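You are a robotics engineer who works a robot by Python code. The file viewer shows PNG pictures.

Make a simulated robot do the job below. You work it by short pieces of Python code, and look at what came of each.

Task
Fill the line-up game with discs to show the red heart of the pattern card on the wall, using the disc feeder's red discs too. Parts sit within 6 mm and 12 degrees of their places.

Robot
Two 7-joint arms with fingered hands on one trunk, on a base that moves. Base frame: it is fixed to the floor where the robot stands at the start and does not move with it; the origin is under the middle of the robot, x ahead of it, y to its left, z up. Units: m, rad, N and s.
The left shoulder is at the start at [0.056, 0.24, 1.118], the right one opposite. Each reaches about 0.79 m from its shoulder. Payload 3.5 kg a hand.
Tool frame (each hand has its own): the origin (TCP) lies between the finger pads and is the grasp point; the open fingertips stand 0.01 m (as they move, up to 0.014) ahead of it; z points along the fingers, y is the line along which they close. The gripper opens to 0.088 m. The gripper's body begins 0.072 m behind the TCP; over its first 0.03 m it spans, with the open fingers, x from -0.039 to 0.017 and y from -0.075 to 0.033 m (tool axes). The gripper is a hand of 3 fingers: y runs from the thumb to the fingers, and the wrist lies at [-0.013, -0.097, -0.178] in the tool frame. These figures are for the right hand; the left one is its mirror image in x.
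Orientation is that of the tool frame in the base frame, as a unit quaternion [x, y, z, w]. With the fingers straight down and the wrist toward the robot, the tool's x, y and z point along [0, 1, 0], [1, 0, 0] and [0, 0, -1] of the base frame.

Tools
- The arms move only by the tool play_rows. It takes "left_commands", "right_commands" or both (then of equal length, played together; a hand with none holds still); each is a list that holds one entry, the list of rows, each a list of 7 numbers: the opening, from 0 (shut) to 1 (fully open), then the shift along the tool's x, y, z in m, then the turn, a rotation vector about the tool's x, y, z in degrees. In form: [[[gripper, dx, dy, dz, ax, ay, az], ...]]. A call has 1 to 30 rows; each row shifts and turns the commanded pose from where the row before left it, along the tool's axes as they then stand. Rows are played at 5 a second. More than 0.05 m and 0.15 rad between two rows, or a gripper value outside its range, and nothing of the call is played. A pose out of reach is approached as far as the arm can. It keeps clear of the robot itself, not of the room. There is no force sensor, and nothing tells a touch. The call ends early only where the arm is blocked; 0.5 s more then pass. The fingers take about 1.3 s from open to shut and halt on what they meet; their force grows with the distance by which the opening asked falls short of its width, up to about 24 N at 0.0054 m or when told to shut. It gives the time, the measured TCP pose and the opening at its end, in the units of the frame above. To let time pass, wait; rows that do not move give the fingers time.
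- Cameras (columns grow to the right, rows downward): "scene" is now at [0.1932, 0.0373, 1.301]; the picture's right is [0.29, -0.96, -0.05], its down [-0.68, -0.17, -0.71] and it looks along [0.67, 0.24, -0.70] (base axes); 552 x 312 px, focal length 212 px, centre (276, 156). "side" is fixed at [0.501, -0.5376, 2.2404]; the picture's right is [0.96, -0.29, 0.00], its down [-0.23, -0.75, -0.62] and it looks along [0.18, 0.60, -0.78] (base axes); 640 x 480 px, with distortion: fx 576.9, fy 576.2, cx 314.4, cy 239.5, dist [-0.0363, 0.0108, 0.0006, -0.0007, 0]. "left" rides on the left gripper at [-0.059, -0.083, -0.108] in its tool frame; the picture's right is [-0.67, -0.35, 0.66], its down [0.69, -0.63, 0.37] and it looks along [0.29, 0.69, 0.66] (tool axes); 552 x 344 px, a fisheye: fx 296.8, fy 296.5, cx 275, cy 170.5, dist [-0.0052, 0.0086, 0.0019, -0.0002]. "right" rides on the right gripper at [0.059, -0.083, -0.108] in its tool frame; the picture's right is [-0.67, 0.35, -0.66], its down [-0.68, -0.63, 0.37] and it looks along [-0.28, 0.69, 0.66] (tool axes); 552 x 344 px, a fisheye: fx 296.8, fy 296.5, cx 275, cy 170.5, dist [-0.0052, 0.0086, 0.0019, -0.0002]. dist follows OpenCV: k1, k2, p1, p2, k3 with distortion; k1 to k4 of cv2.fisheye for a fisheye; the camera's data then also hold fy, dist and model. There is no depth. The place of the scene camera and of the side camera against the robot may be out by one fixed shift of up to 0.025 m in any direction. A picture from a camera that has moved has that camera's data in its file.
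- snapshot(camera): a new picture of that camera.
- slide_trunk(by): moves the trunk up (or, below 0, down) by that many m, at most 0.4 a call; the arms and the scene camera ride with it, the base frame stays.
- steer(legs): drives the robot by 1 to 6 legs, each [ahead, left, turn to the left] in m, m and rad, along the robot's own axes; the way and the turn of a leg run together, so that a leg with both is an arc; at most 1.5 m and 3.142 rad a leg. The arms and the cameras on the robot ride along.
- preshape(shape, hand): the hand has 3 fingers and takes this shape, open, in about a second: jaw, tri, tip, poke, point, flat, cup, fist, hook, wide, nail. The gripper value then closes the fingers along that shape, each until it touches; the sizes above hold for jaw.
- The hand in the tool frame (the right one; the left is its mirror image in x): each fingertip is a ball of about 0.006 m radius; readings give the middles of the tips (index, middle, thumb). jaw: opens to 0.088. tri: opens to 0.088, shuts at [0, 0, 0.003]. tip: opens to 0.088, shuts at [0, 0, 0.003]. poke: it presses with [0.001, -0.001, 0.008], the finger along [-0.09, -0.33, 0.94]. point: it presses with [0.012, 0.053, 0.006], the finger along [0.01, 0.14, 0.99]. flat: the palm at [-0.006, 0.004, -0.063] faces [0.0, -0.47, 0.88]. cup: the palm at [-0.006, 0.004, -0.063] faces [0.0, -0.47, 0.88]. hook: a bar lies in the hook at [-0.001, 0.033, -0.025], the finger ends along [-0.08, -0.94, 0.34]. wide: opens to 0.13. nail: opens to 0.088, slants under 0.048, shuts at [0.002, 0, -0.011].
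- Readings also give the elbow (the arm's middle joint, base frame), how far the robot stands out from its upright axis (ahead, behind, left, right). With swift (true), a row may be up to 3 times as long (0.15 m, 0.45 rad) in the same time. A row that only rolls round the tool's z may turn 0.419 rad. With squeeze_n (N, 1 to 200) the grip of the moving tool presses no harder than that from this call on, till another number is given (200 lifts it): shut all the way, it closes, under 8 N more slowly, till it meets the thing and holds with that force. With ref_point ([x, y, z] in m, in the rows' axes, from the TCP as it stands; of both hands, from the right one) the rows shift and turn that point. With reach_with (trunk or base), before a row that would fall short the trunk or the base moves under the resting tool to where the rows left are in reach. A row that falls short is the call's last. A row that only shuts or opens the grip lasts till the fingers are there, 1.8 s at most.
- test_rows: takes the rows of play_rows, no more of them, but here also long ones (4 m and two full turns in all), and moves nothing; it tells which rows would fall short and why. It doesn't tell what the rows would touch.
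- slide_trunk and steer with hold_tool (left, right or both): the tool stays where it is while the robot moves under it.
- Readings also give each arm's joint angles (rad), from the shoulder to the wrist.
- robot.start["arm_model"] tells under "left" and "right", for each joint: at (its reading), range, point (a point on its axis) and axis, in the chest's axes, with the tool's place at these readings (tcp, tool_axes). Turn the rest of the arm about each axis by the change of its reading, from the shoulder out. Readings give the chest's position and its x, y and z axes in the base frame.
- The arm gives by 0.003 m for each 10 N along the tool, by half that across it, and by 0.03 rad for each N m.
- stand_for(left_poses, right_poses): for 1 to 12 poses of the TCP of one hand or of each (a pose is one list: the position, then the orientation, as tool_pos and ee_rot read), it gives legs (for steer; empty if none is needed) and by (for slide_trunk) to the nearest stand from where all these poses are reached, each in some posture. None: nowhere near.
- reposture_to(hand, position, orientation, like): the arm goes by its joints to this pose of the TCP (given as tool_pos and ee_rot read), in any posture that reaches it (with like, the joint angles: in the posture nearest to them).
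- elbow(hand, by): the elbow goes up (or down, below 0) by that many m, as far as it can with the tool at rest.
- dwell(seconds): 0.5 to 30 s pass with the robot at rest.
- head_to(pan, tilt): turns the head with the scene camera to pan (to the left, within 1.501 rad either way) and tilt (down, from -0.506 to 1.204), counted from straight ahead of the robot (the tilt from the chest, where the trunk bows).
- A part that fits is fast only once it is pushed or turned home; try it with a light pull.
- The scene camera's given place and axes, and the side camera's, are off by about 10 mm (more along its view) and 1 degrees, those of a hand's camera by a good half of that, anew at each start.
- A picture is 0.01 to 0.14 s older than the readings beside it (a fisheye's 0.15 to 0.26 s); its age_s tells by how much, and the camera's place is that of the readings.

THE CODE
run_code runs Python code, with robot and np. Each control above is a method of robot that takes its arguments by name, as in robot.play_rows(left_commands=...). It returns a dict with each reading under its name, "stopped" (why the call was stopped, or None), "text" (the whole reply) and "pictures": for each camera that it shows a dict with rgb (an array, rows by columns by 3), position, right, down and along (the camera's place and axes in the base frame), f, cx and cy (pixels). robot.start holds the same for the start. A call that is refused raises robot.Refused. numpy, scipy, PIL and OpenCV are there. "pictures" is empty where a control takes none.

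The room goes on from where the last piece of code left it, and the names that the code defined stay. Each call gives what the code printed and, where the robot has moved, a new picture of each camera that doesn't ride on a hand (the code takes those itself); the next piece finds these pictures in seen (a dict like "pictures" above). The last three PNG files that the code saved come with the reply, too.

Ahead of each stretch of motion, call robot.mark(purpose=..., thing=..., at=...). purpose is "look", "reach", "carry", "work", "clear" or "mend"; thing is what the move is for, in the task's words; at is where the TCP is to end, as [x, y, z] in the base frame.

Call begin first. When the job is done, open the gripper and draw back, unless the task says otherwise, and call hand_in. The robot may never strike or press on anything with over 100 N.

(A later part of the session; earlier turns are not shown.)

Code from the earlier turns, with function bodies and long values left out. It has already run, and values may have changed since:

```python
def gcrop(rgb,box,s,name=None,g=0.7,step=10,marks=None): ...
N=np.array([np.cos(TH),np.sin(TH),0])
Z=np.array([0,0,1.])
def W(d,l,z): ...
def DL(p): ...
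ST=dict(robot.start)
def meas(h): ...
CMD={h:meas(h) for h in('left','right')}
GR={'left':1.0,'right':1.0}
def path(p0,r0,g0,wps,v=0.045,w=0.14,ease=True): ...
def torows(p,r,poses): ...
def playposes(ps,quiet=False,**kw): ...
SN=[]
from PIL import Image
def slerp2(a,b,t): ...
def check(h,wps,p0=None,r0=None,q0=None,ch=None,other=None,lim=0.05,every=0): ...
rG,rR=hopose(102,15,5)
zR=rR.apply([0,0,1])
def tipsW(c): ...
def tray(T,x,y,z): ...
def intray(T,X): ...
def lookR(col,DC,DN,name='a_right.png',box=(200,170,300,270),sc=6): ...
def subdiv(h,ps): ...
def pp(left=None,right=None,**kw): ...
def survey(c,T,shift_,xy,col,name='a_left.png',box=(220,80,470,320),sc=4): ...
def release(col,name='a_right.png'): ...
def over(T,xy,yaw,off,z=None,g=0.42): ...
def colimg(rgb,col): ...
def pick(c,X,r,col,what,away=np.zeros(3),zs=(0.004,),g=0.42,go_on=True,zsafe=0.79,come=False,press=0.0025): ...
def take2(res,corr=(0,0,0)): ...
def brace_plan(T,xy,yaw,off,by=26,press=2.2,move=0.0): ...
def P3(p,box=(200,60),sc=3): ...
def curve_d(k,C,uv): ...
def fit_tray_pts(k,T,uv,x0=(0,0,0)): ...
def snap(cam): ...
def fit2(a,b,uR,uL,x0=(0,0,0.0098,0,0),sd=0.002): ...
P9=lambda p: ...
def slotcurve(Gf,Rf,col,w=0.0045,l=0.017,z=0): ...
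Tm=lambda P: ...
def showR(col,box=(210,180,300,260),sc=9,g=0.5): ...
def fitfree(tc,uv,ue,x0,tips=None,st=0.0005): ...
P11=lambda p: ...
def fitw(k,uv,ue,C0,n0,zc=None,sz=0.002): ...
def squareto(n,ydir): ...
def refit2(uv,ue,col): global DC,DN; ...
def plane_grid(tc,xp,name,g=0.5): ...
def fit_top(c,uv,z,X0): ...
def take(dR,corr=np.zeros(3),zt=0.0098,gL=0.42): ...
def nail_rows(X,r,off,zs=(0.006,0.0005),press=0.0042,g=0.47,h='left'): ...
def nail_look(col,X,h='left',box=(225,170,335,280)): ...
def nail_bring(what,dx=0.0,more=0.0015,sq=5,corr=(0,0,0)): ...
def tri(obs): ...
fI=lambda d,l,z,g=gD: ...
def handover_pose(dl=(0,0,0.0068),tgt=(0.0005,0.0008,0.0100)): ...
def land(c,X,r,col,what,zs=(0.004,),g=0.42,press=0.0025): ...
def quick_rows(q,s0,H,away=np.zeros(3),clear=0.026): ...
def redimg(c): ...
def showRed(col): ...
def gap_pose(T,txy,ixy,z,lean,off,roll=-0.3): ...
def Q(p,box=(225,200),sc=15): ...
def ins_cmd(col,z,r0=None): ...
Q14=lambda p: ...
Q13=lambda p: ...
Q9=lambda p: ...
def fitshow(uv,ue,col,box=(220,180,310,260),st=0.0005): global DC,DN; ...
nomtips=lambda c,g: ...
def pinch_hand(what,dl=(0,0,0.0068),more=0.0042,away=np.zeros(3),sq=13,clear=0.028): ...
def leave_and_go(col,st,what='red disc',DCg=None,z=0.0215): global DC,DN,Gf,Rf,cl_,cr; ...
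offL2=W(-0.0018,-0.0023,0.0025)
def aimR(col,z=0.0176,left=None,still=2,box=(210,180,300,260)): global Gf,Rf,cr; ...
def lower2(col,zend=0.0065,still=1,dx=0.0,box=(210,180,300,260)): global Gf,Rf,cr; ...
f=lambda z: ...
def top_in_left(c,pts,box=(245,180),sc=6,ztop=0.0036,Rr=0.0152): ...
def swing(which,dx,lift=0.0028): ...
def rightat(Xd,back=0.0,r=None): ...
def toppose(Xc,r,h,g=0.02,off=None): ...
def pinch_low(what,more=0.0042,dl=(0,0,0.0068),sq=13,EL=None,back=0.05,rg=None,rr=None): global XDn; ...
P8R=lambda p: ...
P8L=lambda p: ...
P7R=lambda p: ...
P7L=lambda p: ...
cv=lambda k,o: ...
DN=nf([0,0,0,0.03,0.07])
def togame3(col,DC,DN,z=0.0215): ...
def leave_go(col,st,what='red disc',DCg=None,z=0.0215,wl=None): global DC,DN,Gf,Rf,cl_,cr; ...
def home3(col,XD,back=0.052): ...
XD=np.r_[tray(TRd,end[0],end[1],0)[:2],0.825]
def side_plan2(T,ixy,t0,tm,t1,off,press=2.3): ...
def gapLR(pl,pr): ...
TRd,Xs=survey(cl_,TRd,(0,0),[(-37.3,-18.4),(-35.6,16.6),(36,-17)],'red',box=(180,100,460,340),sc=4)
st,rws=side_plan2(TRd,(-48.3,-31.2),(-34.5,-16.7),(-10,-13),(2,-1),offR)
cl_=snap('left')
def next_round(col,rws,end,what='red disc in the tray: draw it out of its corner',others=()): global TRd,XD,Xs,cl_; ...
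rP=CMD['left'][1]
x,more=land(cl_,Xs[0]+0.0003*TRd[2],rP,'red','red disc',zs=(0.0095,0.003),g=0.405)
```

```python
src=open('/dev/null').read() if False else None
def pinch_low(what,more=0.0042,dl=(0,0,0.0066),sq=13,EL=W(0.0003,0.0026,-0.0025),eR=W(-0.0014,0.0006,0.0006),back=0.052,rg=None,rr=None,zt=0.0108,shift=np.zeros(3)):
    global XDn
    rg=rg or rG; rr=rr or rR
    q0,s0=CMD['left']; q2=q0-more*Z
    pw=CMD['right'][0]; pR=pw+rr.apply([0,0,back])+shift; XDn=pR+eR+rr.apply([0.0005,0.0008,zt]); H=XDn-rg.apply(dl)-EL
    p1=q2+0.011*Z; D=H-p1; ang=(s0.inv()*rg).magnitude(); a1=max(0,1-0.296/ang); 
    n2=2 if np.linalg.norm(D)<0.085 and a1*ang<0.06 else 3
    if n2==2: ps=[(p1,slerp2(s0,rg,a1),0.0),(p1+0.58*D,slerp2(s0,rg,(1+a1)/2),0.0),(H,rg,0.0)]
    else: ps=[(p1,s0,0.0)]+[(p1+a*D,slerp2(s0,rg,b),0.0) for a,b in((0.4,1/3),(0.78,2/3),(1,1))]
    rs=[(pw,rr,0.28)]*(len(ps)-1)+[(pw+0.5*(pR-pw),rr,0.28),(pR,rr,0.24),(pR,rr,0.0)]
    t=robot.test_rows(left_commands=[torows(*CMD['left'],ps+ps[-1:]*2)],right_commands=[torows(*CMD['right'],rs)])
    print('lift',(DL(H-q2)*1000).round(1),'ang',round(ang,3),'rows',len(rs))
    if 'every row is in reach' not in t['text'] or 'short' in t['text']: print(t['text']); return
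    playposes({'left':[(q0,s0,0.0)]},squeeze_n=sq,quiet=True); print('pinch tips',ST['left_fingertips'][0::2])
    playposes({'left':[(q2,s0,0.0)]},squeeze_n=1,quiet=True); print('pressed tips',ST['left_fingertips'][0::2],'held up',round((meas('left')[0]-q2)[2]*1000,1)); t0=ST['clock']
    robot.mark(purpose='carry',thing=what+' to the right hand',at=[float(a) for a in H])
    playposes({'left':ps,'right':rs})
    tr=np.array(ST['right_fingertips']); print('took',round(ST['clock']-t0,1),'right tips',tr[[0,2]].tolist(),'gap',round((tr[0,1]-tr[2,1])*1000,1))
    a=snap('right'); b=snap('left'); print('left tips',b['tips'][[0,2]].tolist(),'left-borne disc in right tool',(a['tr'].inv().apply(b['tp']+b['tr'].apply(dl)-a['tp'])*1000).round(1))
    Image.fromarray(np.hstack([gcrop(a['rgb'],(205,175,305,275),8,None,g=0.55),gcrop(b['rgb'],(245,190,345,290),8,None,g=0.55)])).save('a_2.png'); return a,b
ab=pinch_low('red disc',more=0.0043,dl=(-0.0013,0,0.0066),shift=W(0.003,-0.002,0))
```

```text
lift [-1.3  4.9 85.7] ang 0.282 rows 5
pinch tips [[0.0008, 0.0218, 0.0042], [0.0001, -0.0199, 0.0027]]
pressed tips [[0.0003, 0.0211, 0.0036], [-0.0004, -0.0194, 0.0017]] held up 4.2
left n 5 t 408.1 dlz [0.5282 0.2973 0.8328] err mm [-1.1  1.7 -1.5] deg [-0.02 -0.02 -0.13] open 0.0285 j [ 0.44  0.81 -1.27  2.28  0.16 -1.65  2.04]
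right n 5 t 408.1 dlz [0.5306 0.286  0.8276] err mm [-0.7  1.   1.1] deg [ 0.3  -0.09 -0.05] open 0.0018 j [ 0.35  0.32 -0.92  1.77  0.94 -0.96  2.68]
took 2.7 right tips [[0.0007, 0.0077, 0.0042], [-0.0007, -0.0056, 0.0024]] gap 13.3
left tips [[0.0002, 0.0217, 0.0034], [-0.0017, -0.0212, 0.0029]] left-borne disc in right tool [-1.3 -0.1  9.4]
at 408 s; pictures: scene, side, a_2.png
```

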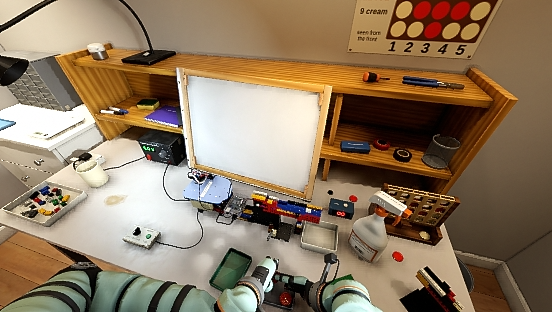

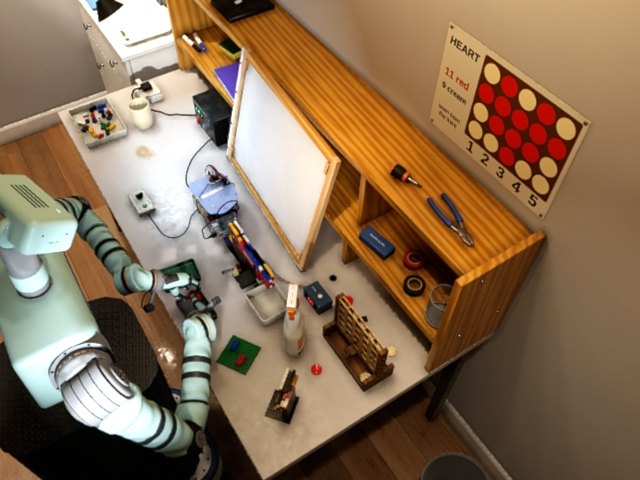

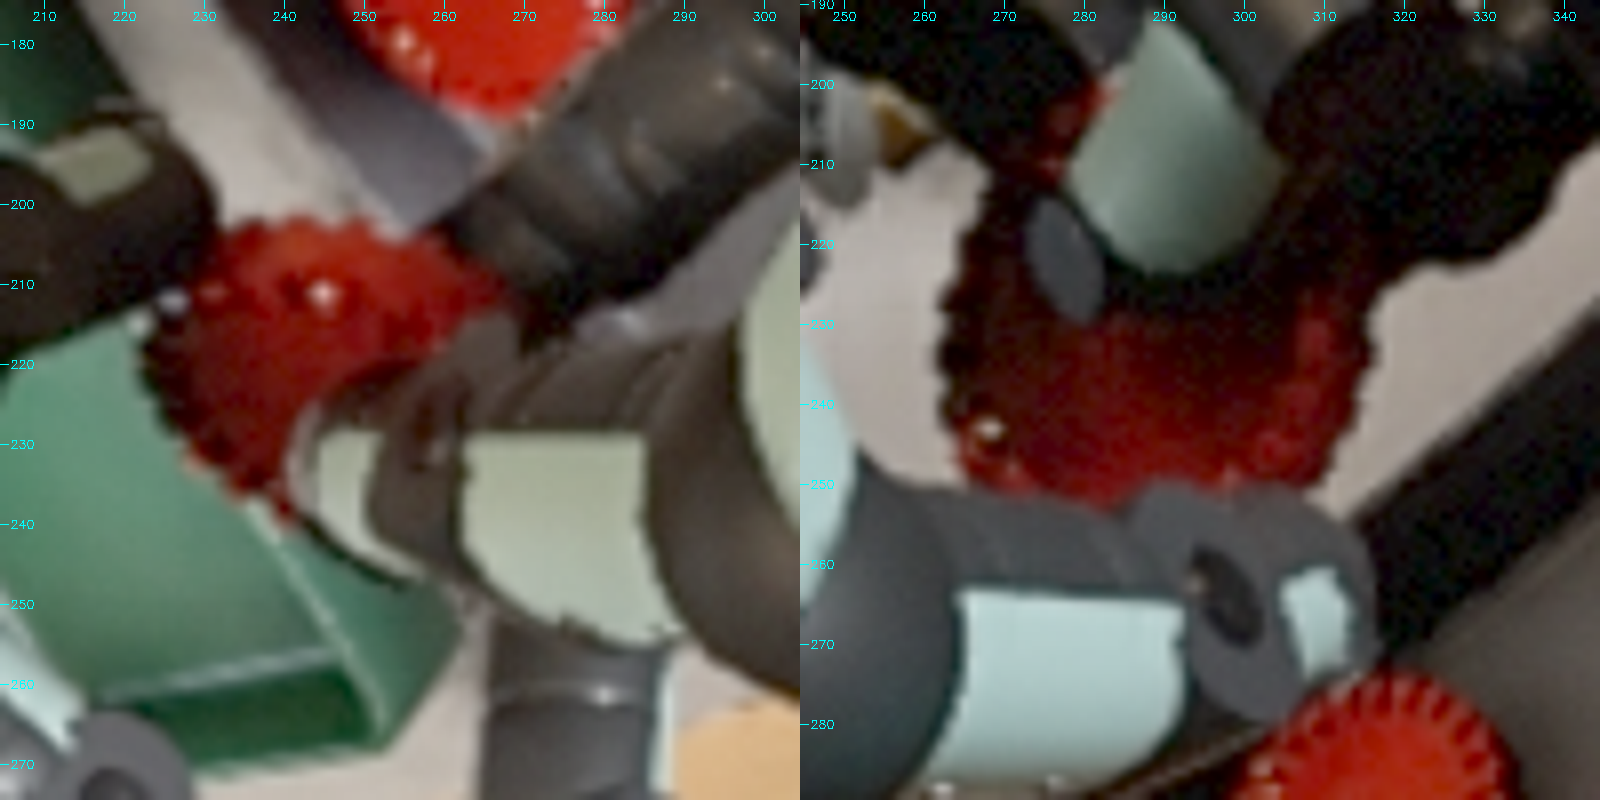

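```python
DC=np.array([-0.0015,0.0005,0.0115])
for yw in(-30,-38):
    st,rws,end=brace_plan(TRd,(-35.2,17.1),yw,offL2,by=33)
    pL,rL_=CMD['left']; wl=[(pL+0.03*zR+0.002*Z,rL_,0.46),(pL+0.035*zR+0.002*Z,slerp2(rL_,st[1],0.25),0.3),(st[0]+0.04*Z,slerp2(rL_,st[1],0.9),st[2]),(st[0]+0.005*Z,st[1],st[2],0.03)]
    qL=check('left',wl); pl=path(*CMD['left'],0.46,wl); pr=path(*CMD['right'],0,togame3(2,DC,DN)); print(end,gapLR(pl,pr)); print(robot.test_rows(left_commands=[torows(*CMD['left'],pl+rws)])['text'])
q=check('right',togame3(2,DC,DN))
```

```text
left rows 10 ikerr 0.0000 end q [-0.03 -0.25 -0.58  1.76 -0.04 -2.23  2.27] min|j6| 1.56 {'table': (25, 0, 9), 'redtray': (4, 0, 9)}
[-10.9513   3.1   ] [66, 104, 116, 122, 122, 121, 123, 137, 166, 204, 226, 238, 253, 272, 279, 286, 288, 281]
left hand would fall short: row 7, 8, 9, 10, 11, 12 (row 7: the arm would meet the other arm; short by 0.004 m and 0.017 rad; the last pose is in reach with the trunk moved by -0.05 m; with reach_with the robot looks for a place from which the rows are in reach)
left fingertips at the last pose, as now bent (base frame): [[0.438, 0.431, 0.763], [0.426, 0.408, 0.807], [0.43, 0.389, 0.763]]
left rows 9 ikerr 0.0000 end q [-0.01 -0.16 -0.65  1.8   0.05 -2.23  2.21] min|j6| 1.56 {'table': (25, 0, 8), 'redtray': (4, 0, 8)}
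[-13.1357  -0.1385] [66, 104, 115, 117, 114, 110, 113, 134, 174, 208, 231, 244, 260, 281, 286, 295, 297, 291]
left hand would fall short: row 7, 8, 9, 10 (row 7: the arm would meet the other arm; short by 0.017 m and 0.122 rad; the last pose is in reach with the trunk moved by -0.05 m; with reach_with the robot looks for a place from which the rows are in reach)
left fingertips at the last pose, as now bent (base frame): [[0.445, 0.429, 0.763], [0.43, 0.408, 0.807], [0.431, 0.388, 0.763]]
right rows 18 ikerr 0.0000 end q [ 0.96  0.7  -0.6   1.2   1.16 -1.14  0.94] min|j6| 1.01 {'bottle': (38, 12, 17), 'tower': (43, 4, 5), 'game': (22, 1, 17), 'table': (47, 3, 0), 'redtray': (35, 2, 0), 'plate': (44, 4, 0)}
at 408 s; pictures: scene, side
```

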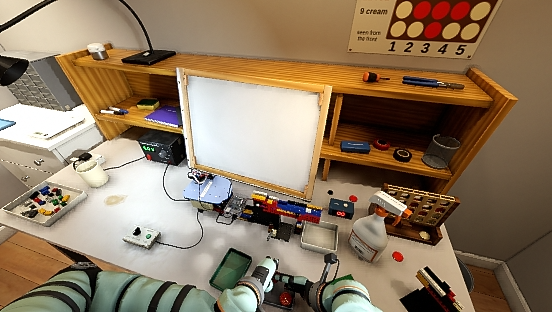

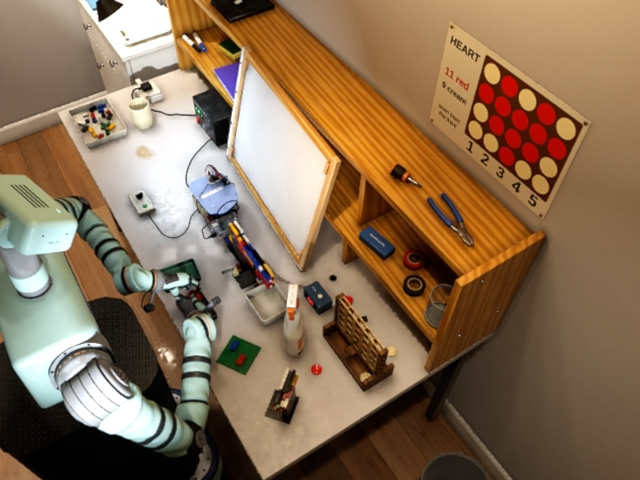

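```python
YP=14-np.degrees(np.arctan2(TRd[1][1],TRd[1][0]))
st,rws,end=brace_plan(TRd,(-35.2,17.1),YP,offL2,by=17)
pL,rL_=CMD['left']; wl=[(pL+0.025*zR+0.002*Z,rL_,0.46),(pL+0.025*zR+0.002*Z,slerp2(rL_,st[1],0.3),0.3,0.02),(st[0]+0.04*Z,slerp2(rL_,st[1],0.9),st[2],0.03),(st[0]+0.005*Z,st[1],st[2],0.025)]
pl=path(*CMD['left'],0.46,wl); pr=path(*CMD['right'],0,togame3(2,DC,DN)); print(end,gapLR(pl,pr))
leave_go(2,None,DCg=DC,wl=wl)
TRd,Xs=survey(cl_,TRd,(0,0),[(-35.2,17.1)],'red',box=(180,100,460,340),sc=3)
```

```text
[-36.0489   5.1301] [61, 90, 90, 96, 132, 156, 184, 218, 254, 288, 312, 328, 348, 351, 354, 367, 373, 370]
left n 20 t 414.2 dlz [0.5102 0.2551 0.7773] err mm [ 1.9  0.4 -0.2] deg [-0.14 -0.04  0.01] open 0.0069 j [ 0.52  0.58 -1.24  2.06  0.62 -1.82  1.98]
right n 20 t 414.2 dlz [ 0.8519 -0.0473  0.9586] err mm [-2.8  0.2  2.2] deg [-0.05  0.02 -0.3 ] open 0.0007 j [ 1.    0.78 -0.74  1.24  1.22 -1.07  0.98]
game fit: off mm [-0.6 -0.8  0.2] rot deg [-0.02 -0.    0.06] n 273 rms 0.32
disc vs mouth mm [-2.4  0.9 23.5] yaw,tilt deg [0.2 0.1]
tips in game [[3.0, 1.0, 31.4], [-11.4, 0.8, 30.9]]
[[0.0008, 0.0063, 0.0043], [0.0001, -0.008, 0.0037]]
tray moved [[0.5, -1.8, 0.0]] -0.2 85
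discs [[-34.9, 16.7]] [31] index, thumb [[-38.9, 14.3, 32.8], [-37.1, 32.8, 34.3]] tray at [0.531  0.2938 0.7405] 107.9
at 414 s; pictures: scene, side, a_right.png, a_left.png
```

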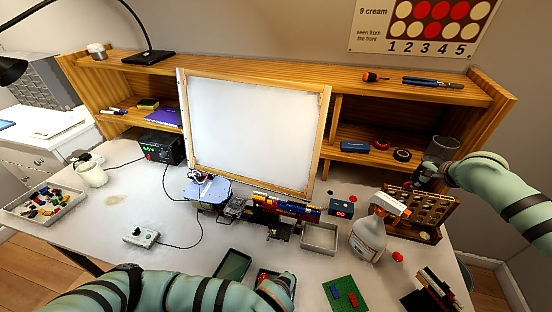

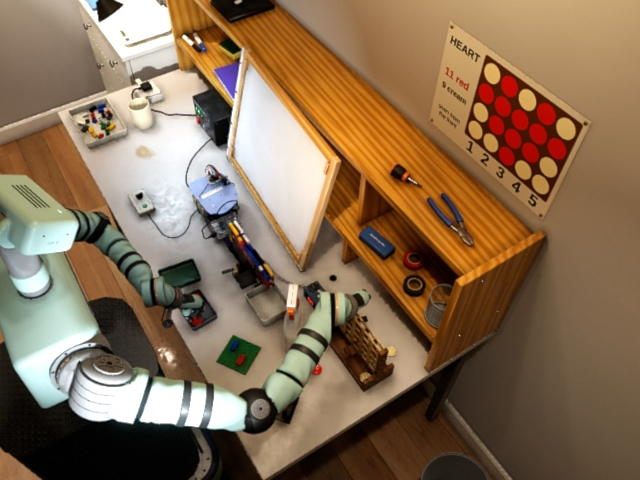

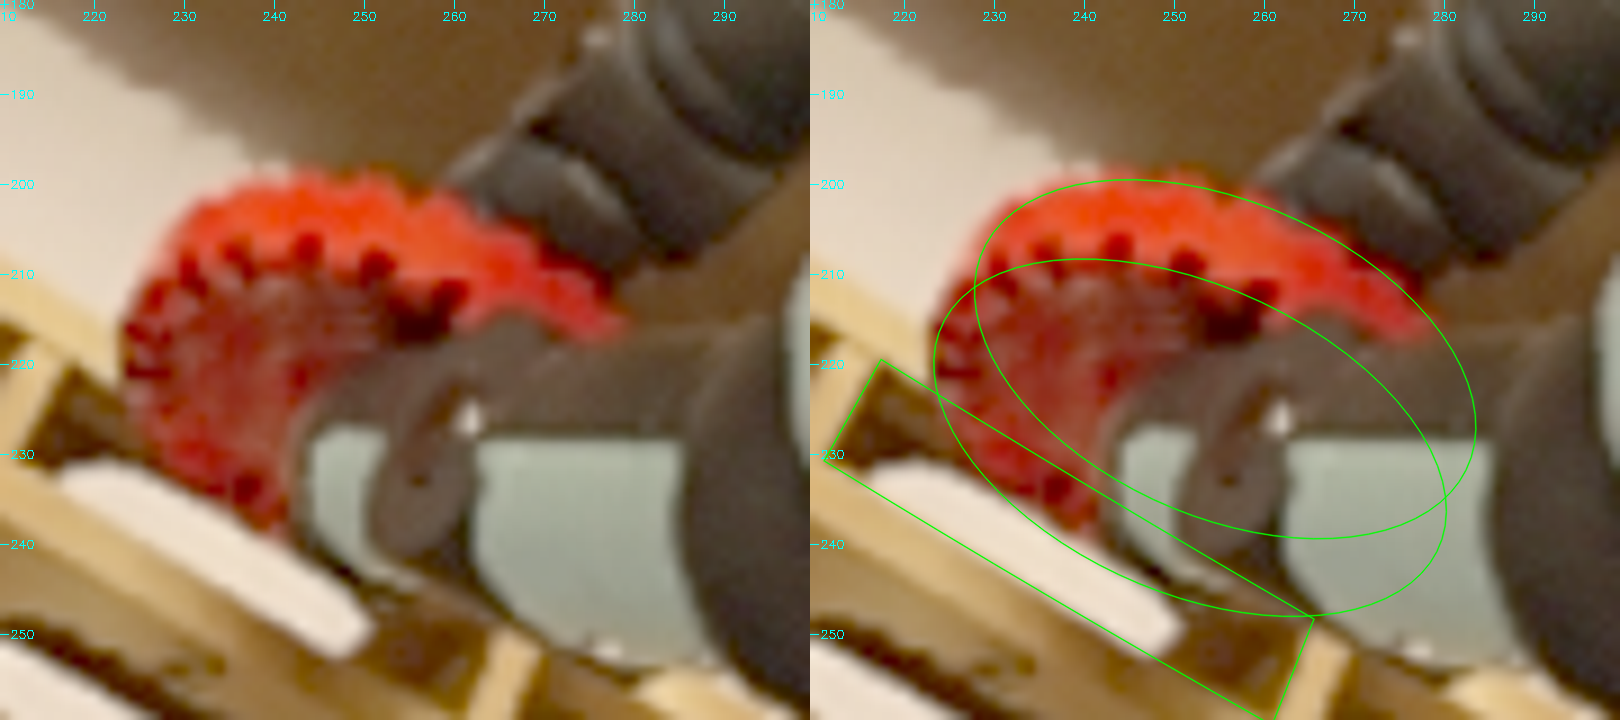

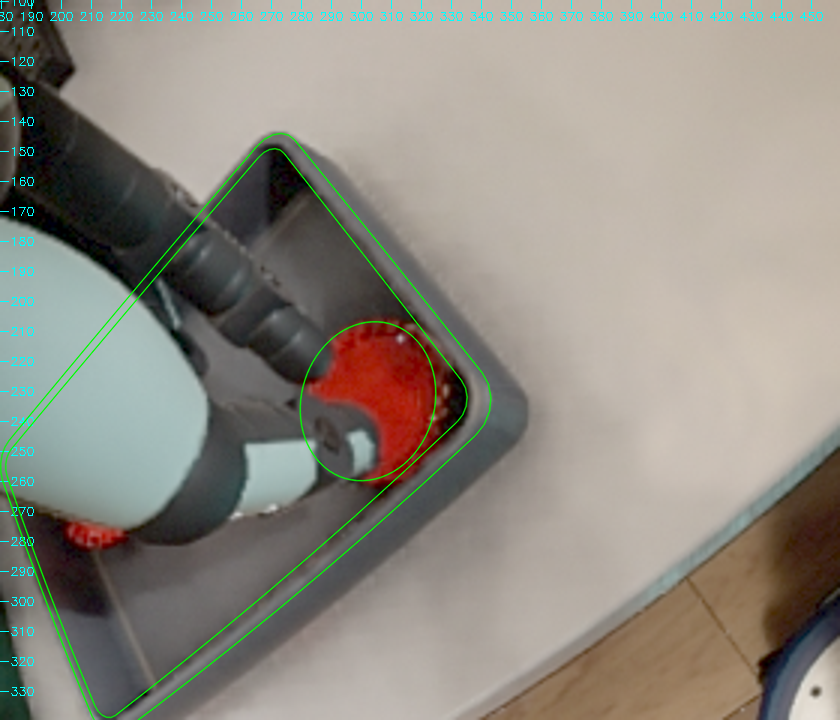

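```python
fitshow(P9([(118,345),(122,395),(140,445),(185,490),(240,525),(285,550),(130,300),(165,245),(215,195),(290,170),(370,170),(450,188),(530,225),(590,275),(630,325)]),P9([(185,268),(235,245),(305,235),(378,250),(450,280)]),2,box=(210,180,300,260),st=0.0003)
```

```text
[-2.3  4.5 16.4] [0.087 0.985 0.15 ] 3.4 [ 0.1 -0.   0.5  0.1 -0.4 -0.2  0.5 -0.6 -0.4 -0.1 -0.   0.   0.1 -0.1  0.2  0.1  0.3  0.5  0.2  0.2]
disc vs mouth mm [ 1.9  1.2 18.9] yaw,tilt deg [ 4.6 -3.5]
lowest points [array([4.1, 1.3, 3.1]), array([-2.1,  0.8,  3.5])]
[-0.  -0.7  9.1] [0.039 0.997 0.073] 9.4 [-0.1  0.1  0.8  0.2 -0.6 -0.8  0.2 -0.3 -0.7 -0.4 -0.   0.2  0.3 -0.2 -0.7  0.3  0.2  0.7  0.7  0.5  0.3]
disc vs mouth mm [-3.7  1.8 26.1] yaw,tilt deg [0.8 0.1]
lowest points [array([-0.6,  1.8, 10.5]), array([-6.8,  1.7, 10.5])]
tips in game [[3.0, 1.0, 31.4], [-11.4, 0.8, 30.9]]
at 414 s; pictures: a_right.png
```

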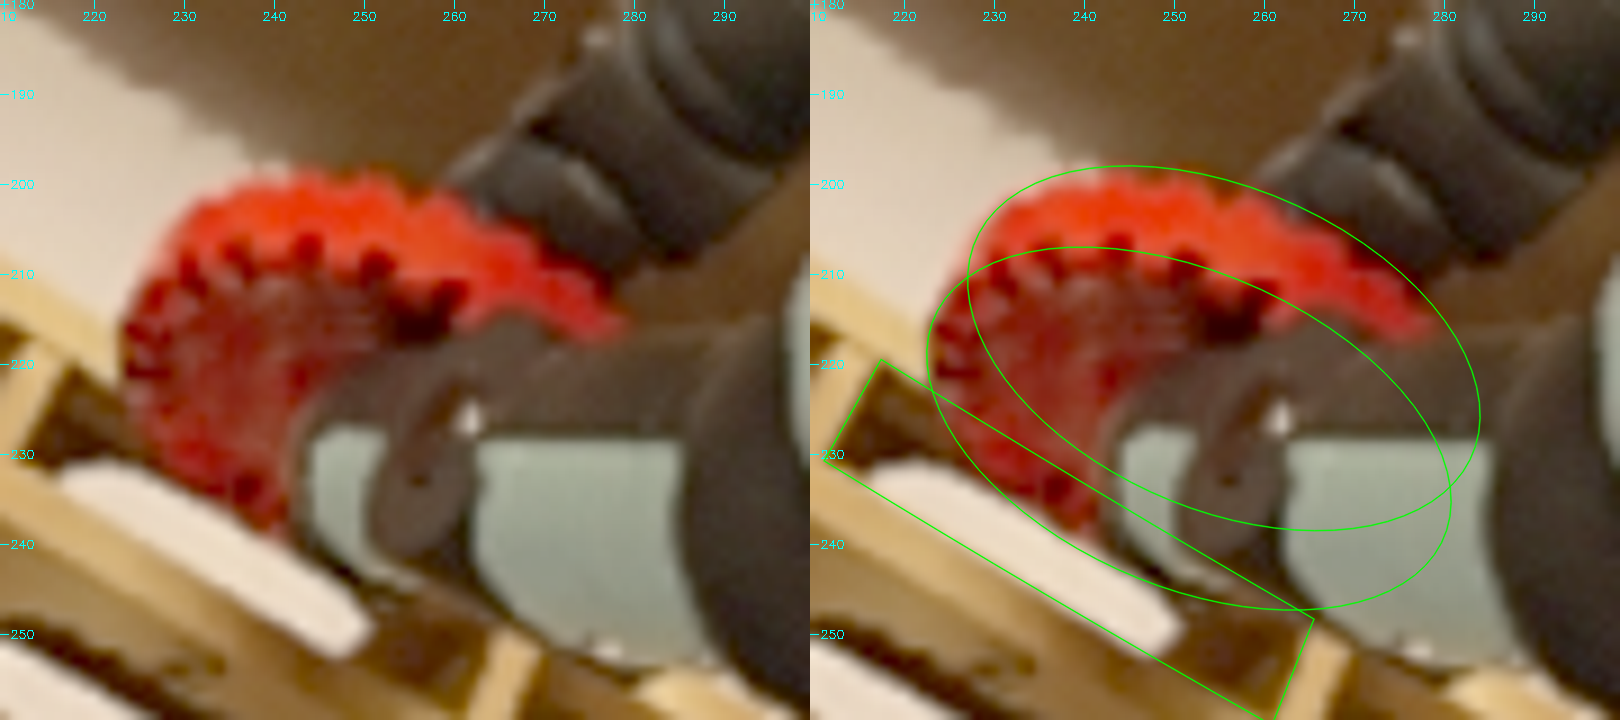

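```python
offR=0.6*(CMD['left'][0]-cl_['tp'])+0.4*offL2
offR=CMD['left'][0]-cl_['tp']; offR[2]=0.0015
YP=14-np.degrees(np.arctan2(TRd[1][1],TRd[1][0]))
st,rws,end=brace_plan(TRd,(-35.0,16.9),YP,offR,by=18)
p=aimR(2,left=[st]); cl_=snap('left'); print(intray(TRd,tipsW(cl_)[[0,2]]))
```

```text
error now [-2.2  0.9  2. ] move [ 3.5 -1.8 -8.5]
left n 3 t 414.8 dlz [0.5121 0.2586 0.7695] err mm [ 2.1  1.1 -2. ] deg [-0.08 -0.04  0.01] open 0.0069 j [ 0.52  0.59 -1.24  2.04  0.61 -1.78  1.97]
right n 3 t 414.8 dlz [ 0.8556 -0.047   0.9512] err mm [-1.   1.8  1.8] deg [-0.08  0.2  -0.02] open 0.0007 j [ 1.    0.77 -0.74  1.21  1.21 -1.06  0.98]
game fit: off mm [-0.2  0.6 -0.7] rot deg [ 0.09 -0.   -0.4 ] n 270 rms 0.33
disc vs mouth mm [-0.8  0.8 19.5] yaw,tilt deg [ 0.2 -0. ]
tips in game [[6.0, 0.0, 24.8], [-8.4, -0.0, 24.3]]
[[-35.6  12.2  25. ]
 [-33.8  30.8  26.5]]
at 415 s; pictures: scene, side, a_right.png
```

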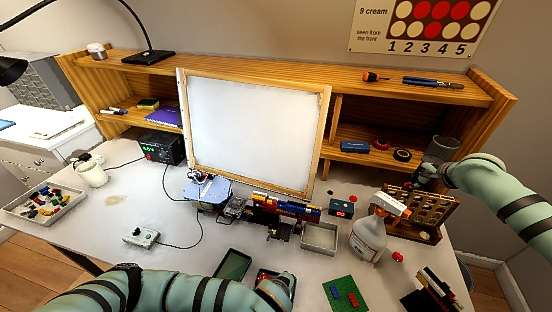

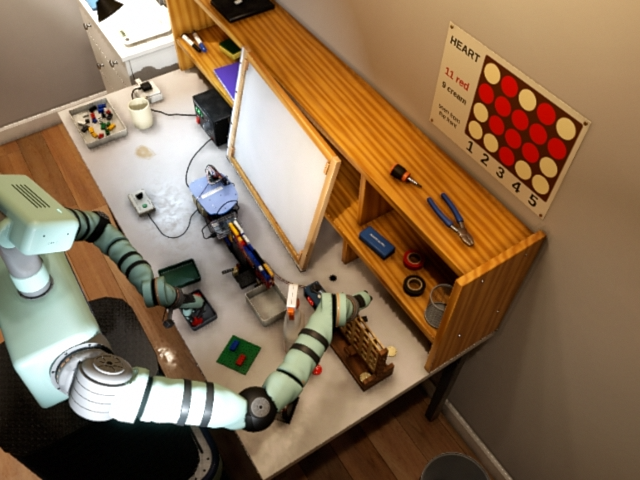

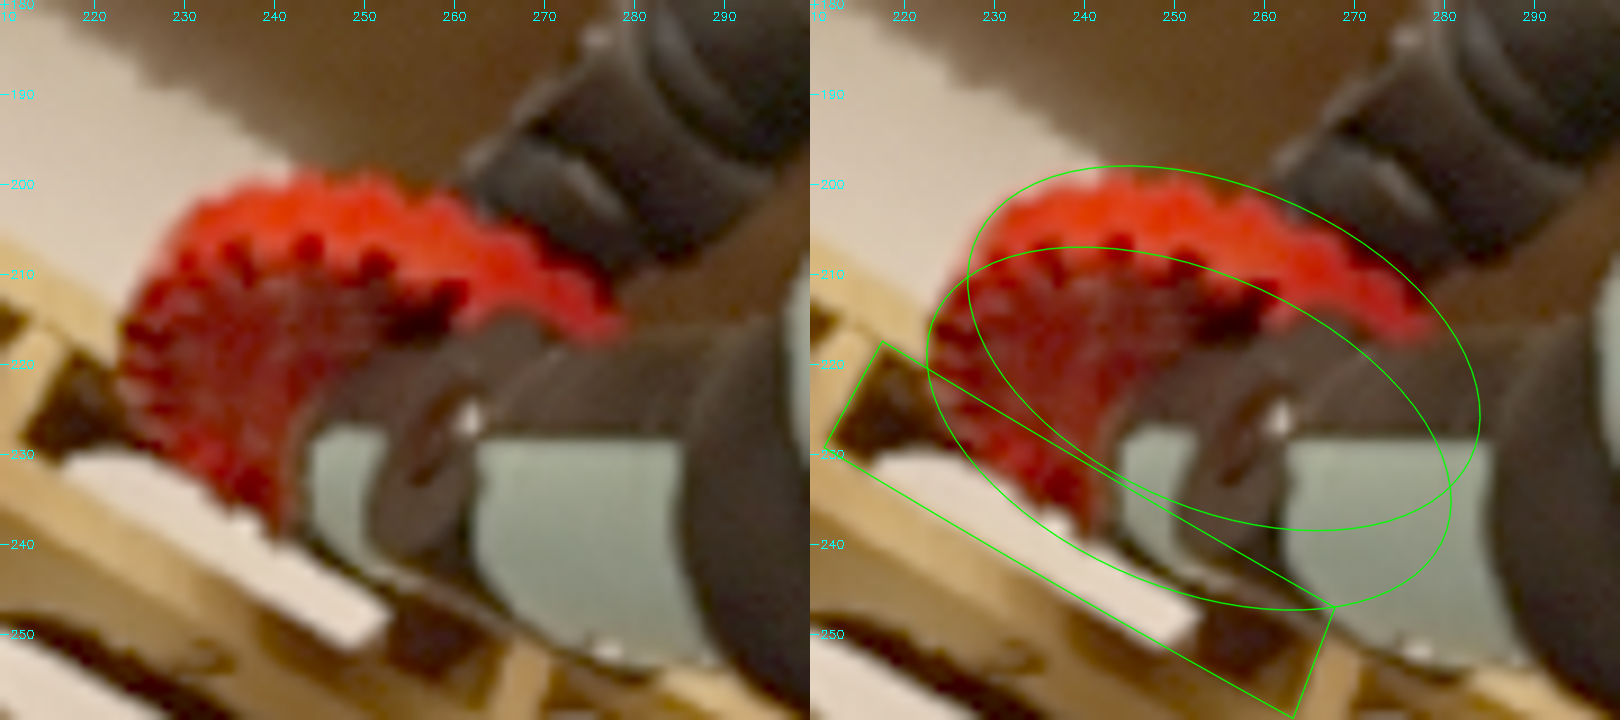

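```python
p=lower2(2,dx=0.0005,zend=0.007)
```

```text
disc vs mouth mm [-0.8  0.8 19.5] yaw,tilt deg [ 0.2 -0. ]
right n 4 t 416.1 dlz [ 0.8558 -0.0483  0.9386] err mm [-1.3  1.   1.7] deg [ 0.02  0.12 -0.09] open 0.0 j [ 0.98  0.75 -0.75  1.19  1.19 -1.02  0.96]
game fit: off mm [0.1 0.1 0.5] rot deg [ 0.05  0.   -0.05] n 237 rms 0.32
disc vs mouth mm [-0.6  0.   5.8] yaw,tilt deg [-0.1 -0.1]
tips in game [[2.9, -0.7, 12.2], [-5.5, 0.1, 12.3]]
[[0.0011, 0.0032, 0.003], [0.0015, -0.0052, 0.0025]]
at 416 s; pictures: scene, side, a_right.png
```

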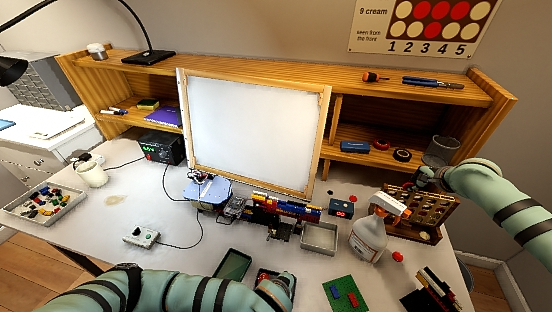

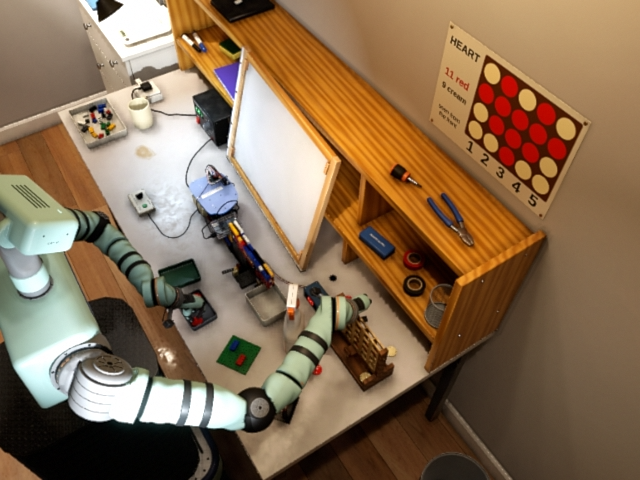

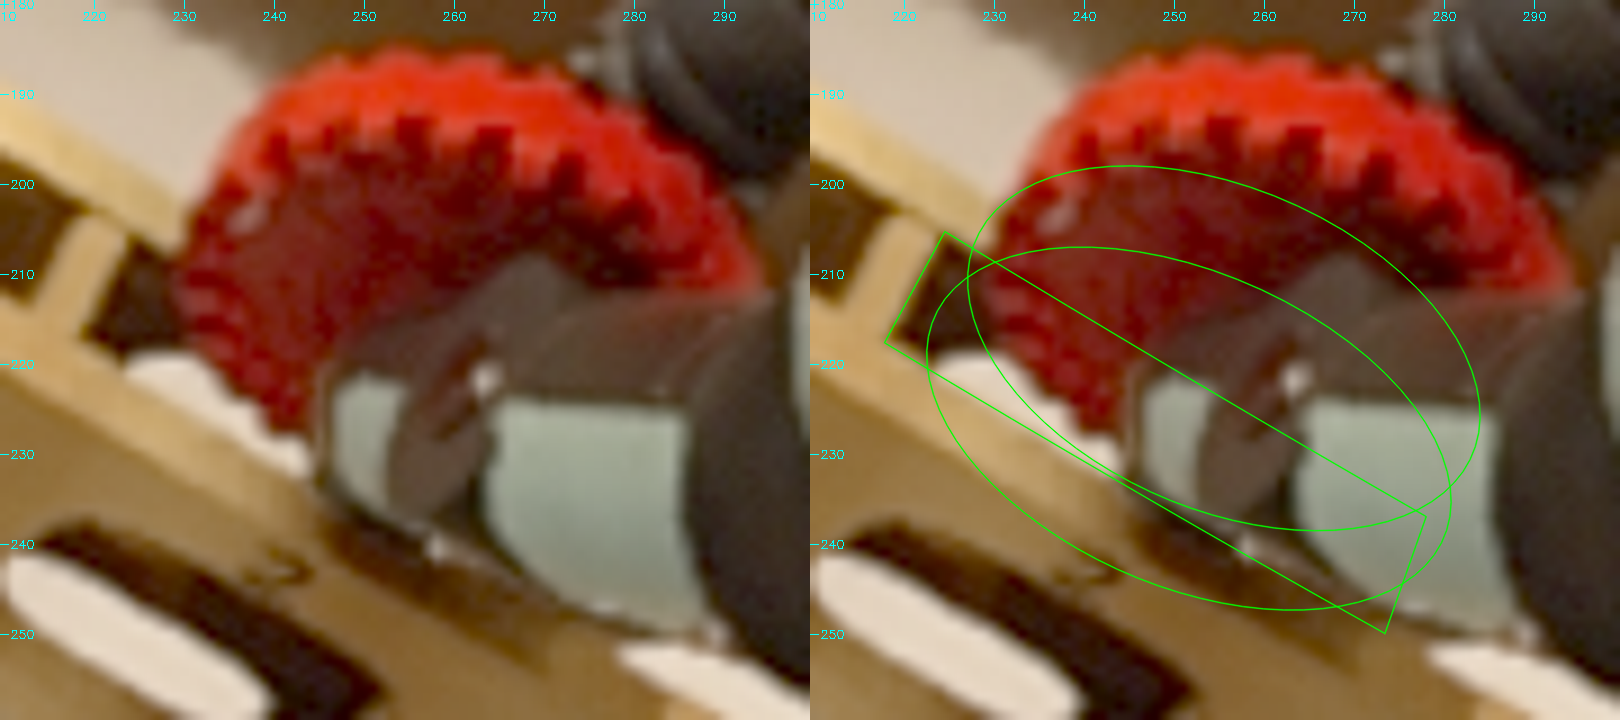

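```python
uvo=P9([(172,285),(190,225),(215,160),(255,105),(320,62),(390,45),(460,48),(540,62),(610,98),(680,150),(735,215),(768,288),(195,350),(245,400),(285,435)]); uve=P9([(235,180),(280,138),(345,118),(415,112),(495,122),(570,150),(640,195)])
DC=np.array([0,0,0.0]); fitshow(uvo,uve,2,box=(210,180,300,260),st=0.0005)
```

```text
[2.7 1.6 0.3] [0.045 0.988 0.151] 14.3 [ 1.  -0.2  0.3 -0.3 -0.2 -0.1 -0.3  0.  -0.6 -0.7 -0.4  0.9  0.7 -0.6 -0.7  0.7  0.1  0.3  0.6  0.8  0.8  0.6]
disc vs mouth mm [ 1.2  0.3 15.1] yaw,tilt deg [ 1.4 -4.3]
lowest points [array([ 3.1,  0.3, -0.7]), array([-3. ,  0.2, -0.3])]
[ 3.2  0.2 -1.3] [0.018 0.991 0.131] 16.2 [ 1.  -0.4  0.3 -0.2 -0.3 -0.2 -0.4  0.1 -0.5 -0.6 -0.5  0.3  0.7 -0.7 -1.   0.8  0.1  0.2  0.6  0.9  1.   0.9  0.4]
disc vs mouth mm [-0.3  0.4 16.6] yaw,tilt deg [-0.4 -3.7]
lowest points [array([1.8, 0.4, 0.9]), array([-4.4,  0.5,  1.3])]
tips in game [[2.9, -0.7, 12.2], [-5.5, 0.1, 12.3]]
at 416 s; pictures: a_right.png
```

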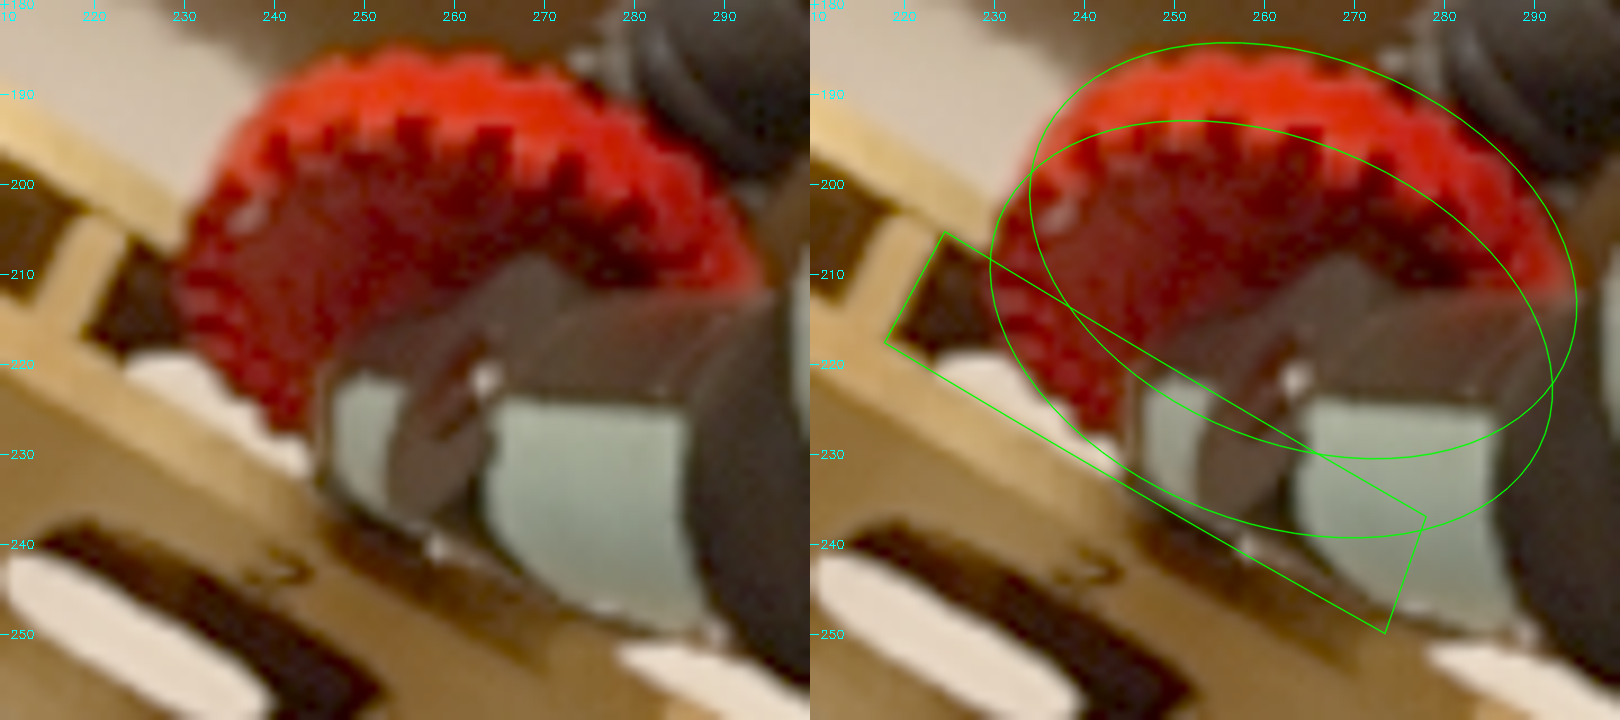

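```python
p0,r0=CMD['right']; p1=p0+0.0028*Z+0.0006*N
robot.mark(purpose='mend',thing='red disc caught on the slot wall: centre it',at=[float(a) for a in p1])
pp(right=[(p1,r0,0.0)]*3)
cr,Gf,Rf,p=lookR(2,DC,DN,name=None); showR(2,box=(210,170,310,250),sc=8); print(cr['tips'][[0,2]].tolist())
```

```text
right n 3 t 417.0 dlz [ 0.856  -0.0472  0.9396] err mm [-1.7  2.1 -0.1] deg [ 0.02  0.12 -0.09] open 0.0 j [ 0.99  0.75 -0.75  1.18  1.19 -1.03  0.96]
game fit: off mm [-1.2  0.7 -1.2] rot deg [ 0.03  0.   -0.04] n 246 rms 0.32
disc vs mouth mm [ 1.2  0.9 19.4] yaw,tilt deg [-0.4 -3.7]
tips in game [[4.4, -0.2, 14.9], [-4.0, 0.5, 15.0]]
[[0.0011, 0.0032, 0.003], [0.0015, -0.0052, 0.0025]]
at 417 s; pictures: scene, side, a_right.png
```

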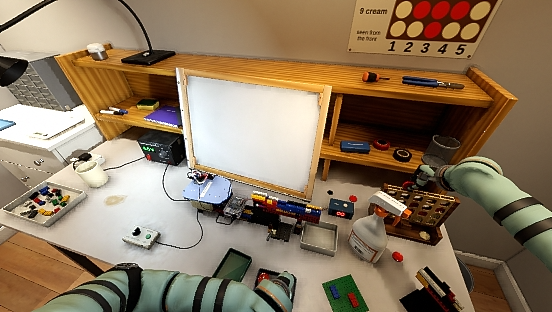

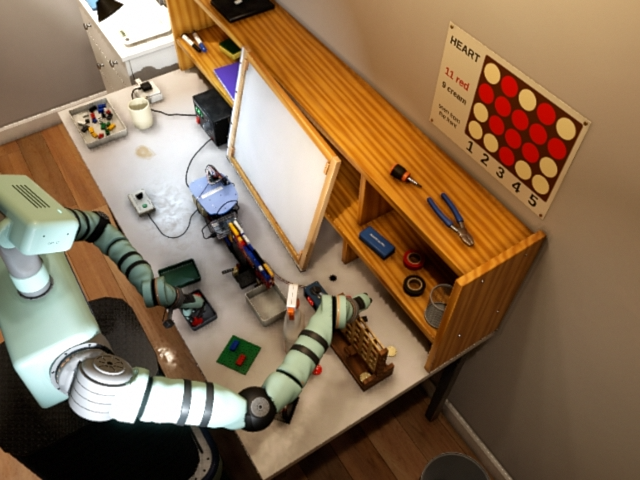

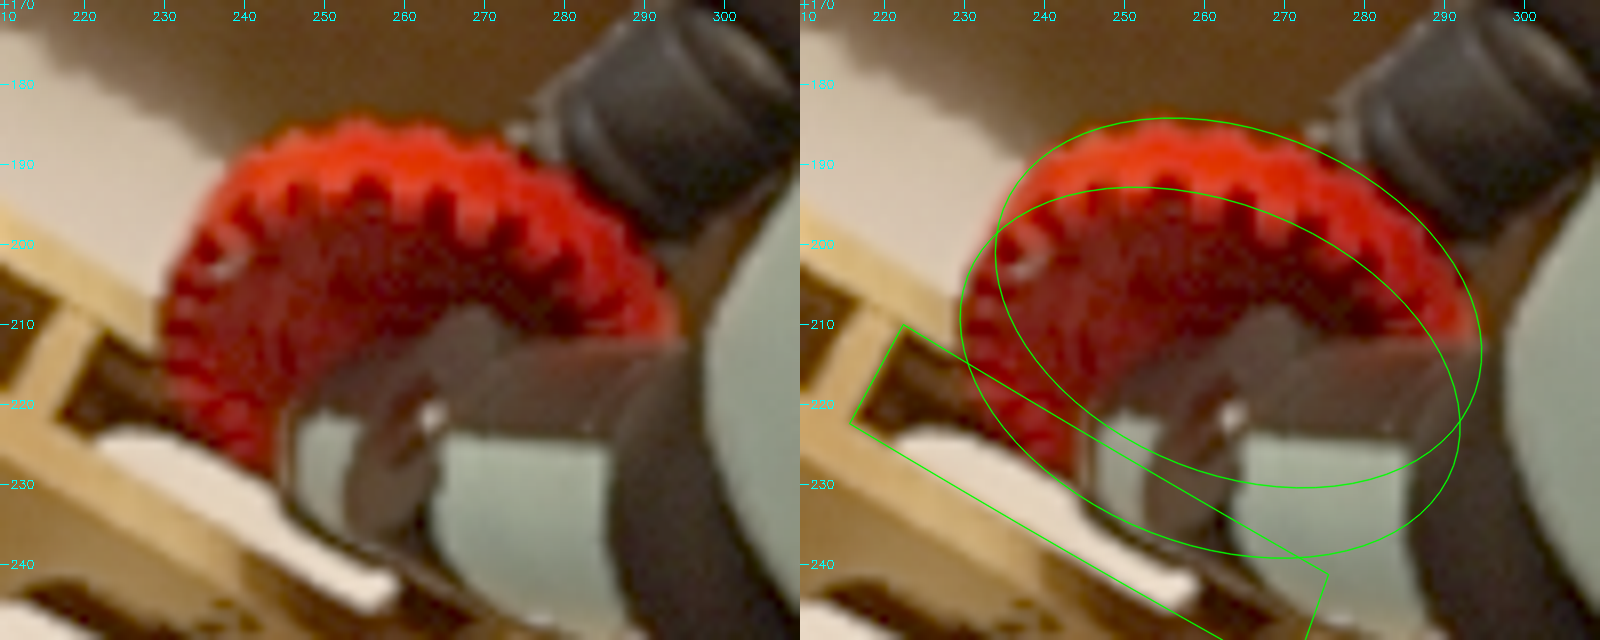

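```python
P8c=lambda p:np.array(p,float)/8+[210,170]-0.5
cprev=SN[[i for i,c in enumerate(SN) if c['cam']=='right'][-2]]
fitshow(P8c([(158,330),(168,270),(195,205),(232,160),(290,128),(355,115),(420,122),(490,132),(550,165),(610,210),(660,270),(682,335),(175,405),(215,455),(262,490)]),P8c([(210,232),(250,195),(305,182),(370,177),(440,188),(510,213),(570,253)]),2,box=(210,180,300,260),st=0.0005)
A=cprev['rgb'].astype(float); B=cr['rgb'].astype(float); box=(215,175,305,250)
red=lambda I:np.clip((I[...,0]-I[...,1]*1.4)/ (I.sum(2)+30)*700,0,255)
im=np.stack([red(A),red(B),red(B)],-1).astype(np.uint8); gcrop(im,box,10,'a_2.png',g=1)
```

```text
[ 3.4  0.3 -1.1] [0.031 0.983 0.182] 5.6 [-0.3 -0.   0.4  0.2  0.  -0.  -0.6  0.2 -0.5 -0.5  0.1  0.5  0.3  0.1 -0.4  0.6  0.2  0.2  0.3  0.4  0.5  0.3]
disc vs mouth mm [ 1.2  1.1 19.3] yaw,tilt deg [ 1.1 -6.3]
lowest points [array([2.6, 1.1, 3.4]), array([-3.6,  1. ,  4.1])]
[ 3.4  0.1 -1.4] [0.028 0.983 0.179] 5.6 [-0.3 -0.1  0.4  0.2  0.  -0.  -0.6  0.2 -0.4 -0.5  0.   0.4  0.3  0.1 -0.4  0.7  0.2  0.2  0.4  0.4  0.5  0.3  0.1]
disc vs mouth mm [ 1.   1.1 19.5] yaw,tilt deg [ 0.9 -6.2]
lowest points [array([2.4, 1.1, 3.7]), array([-3.7,  1. ,  4.4])]
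tips in game [[4.4, -0.2, 14.9], [-4.0, 0.5, 15.0]]
at 417 s; pictures: a_right.png, a_2.png
```

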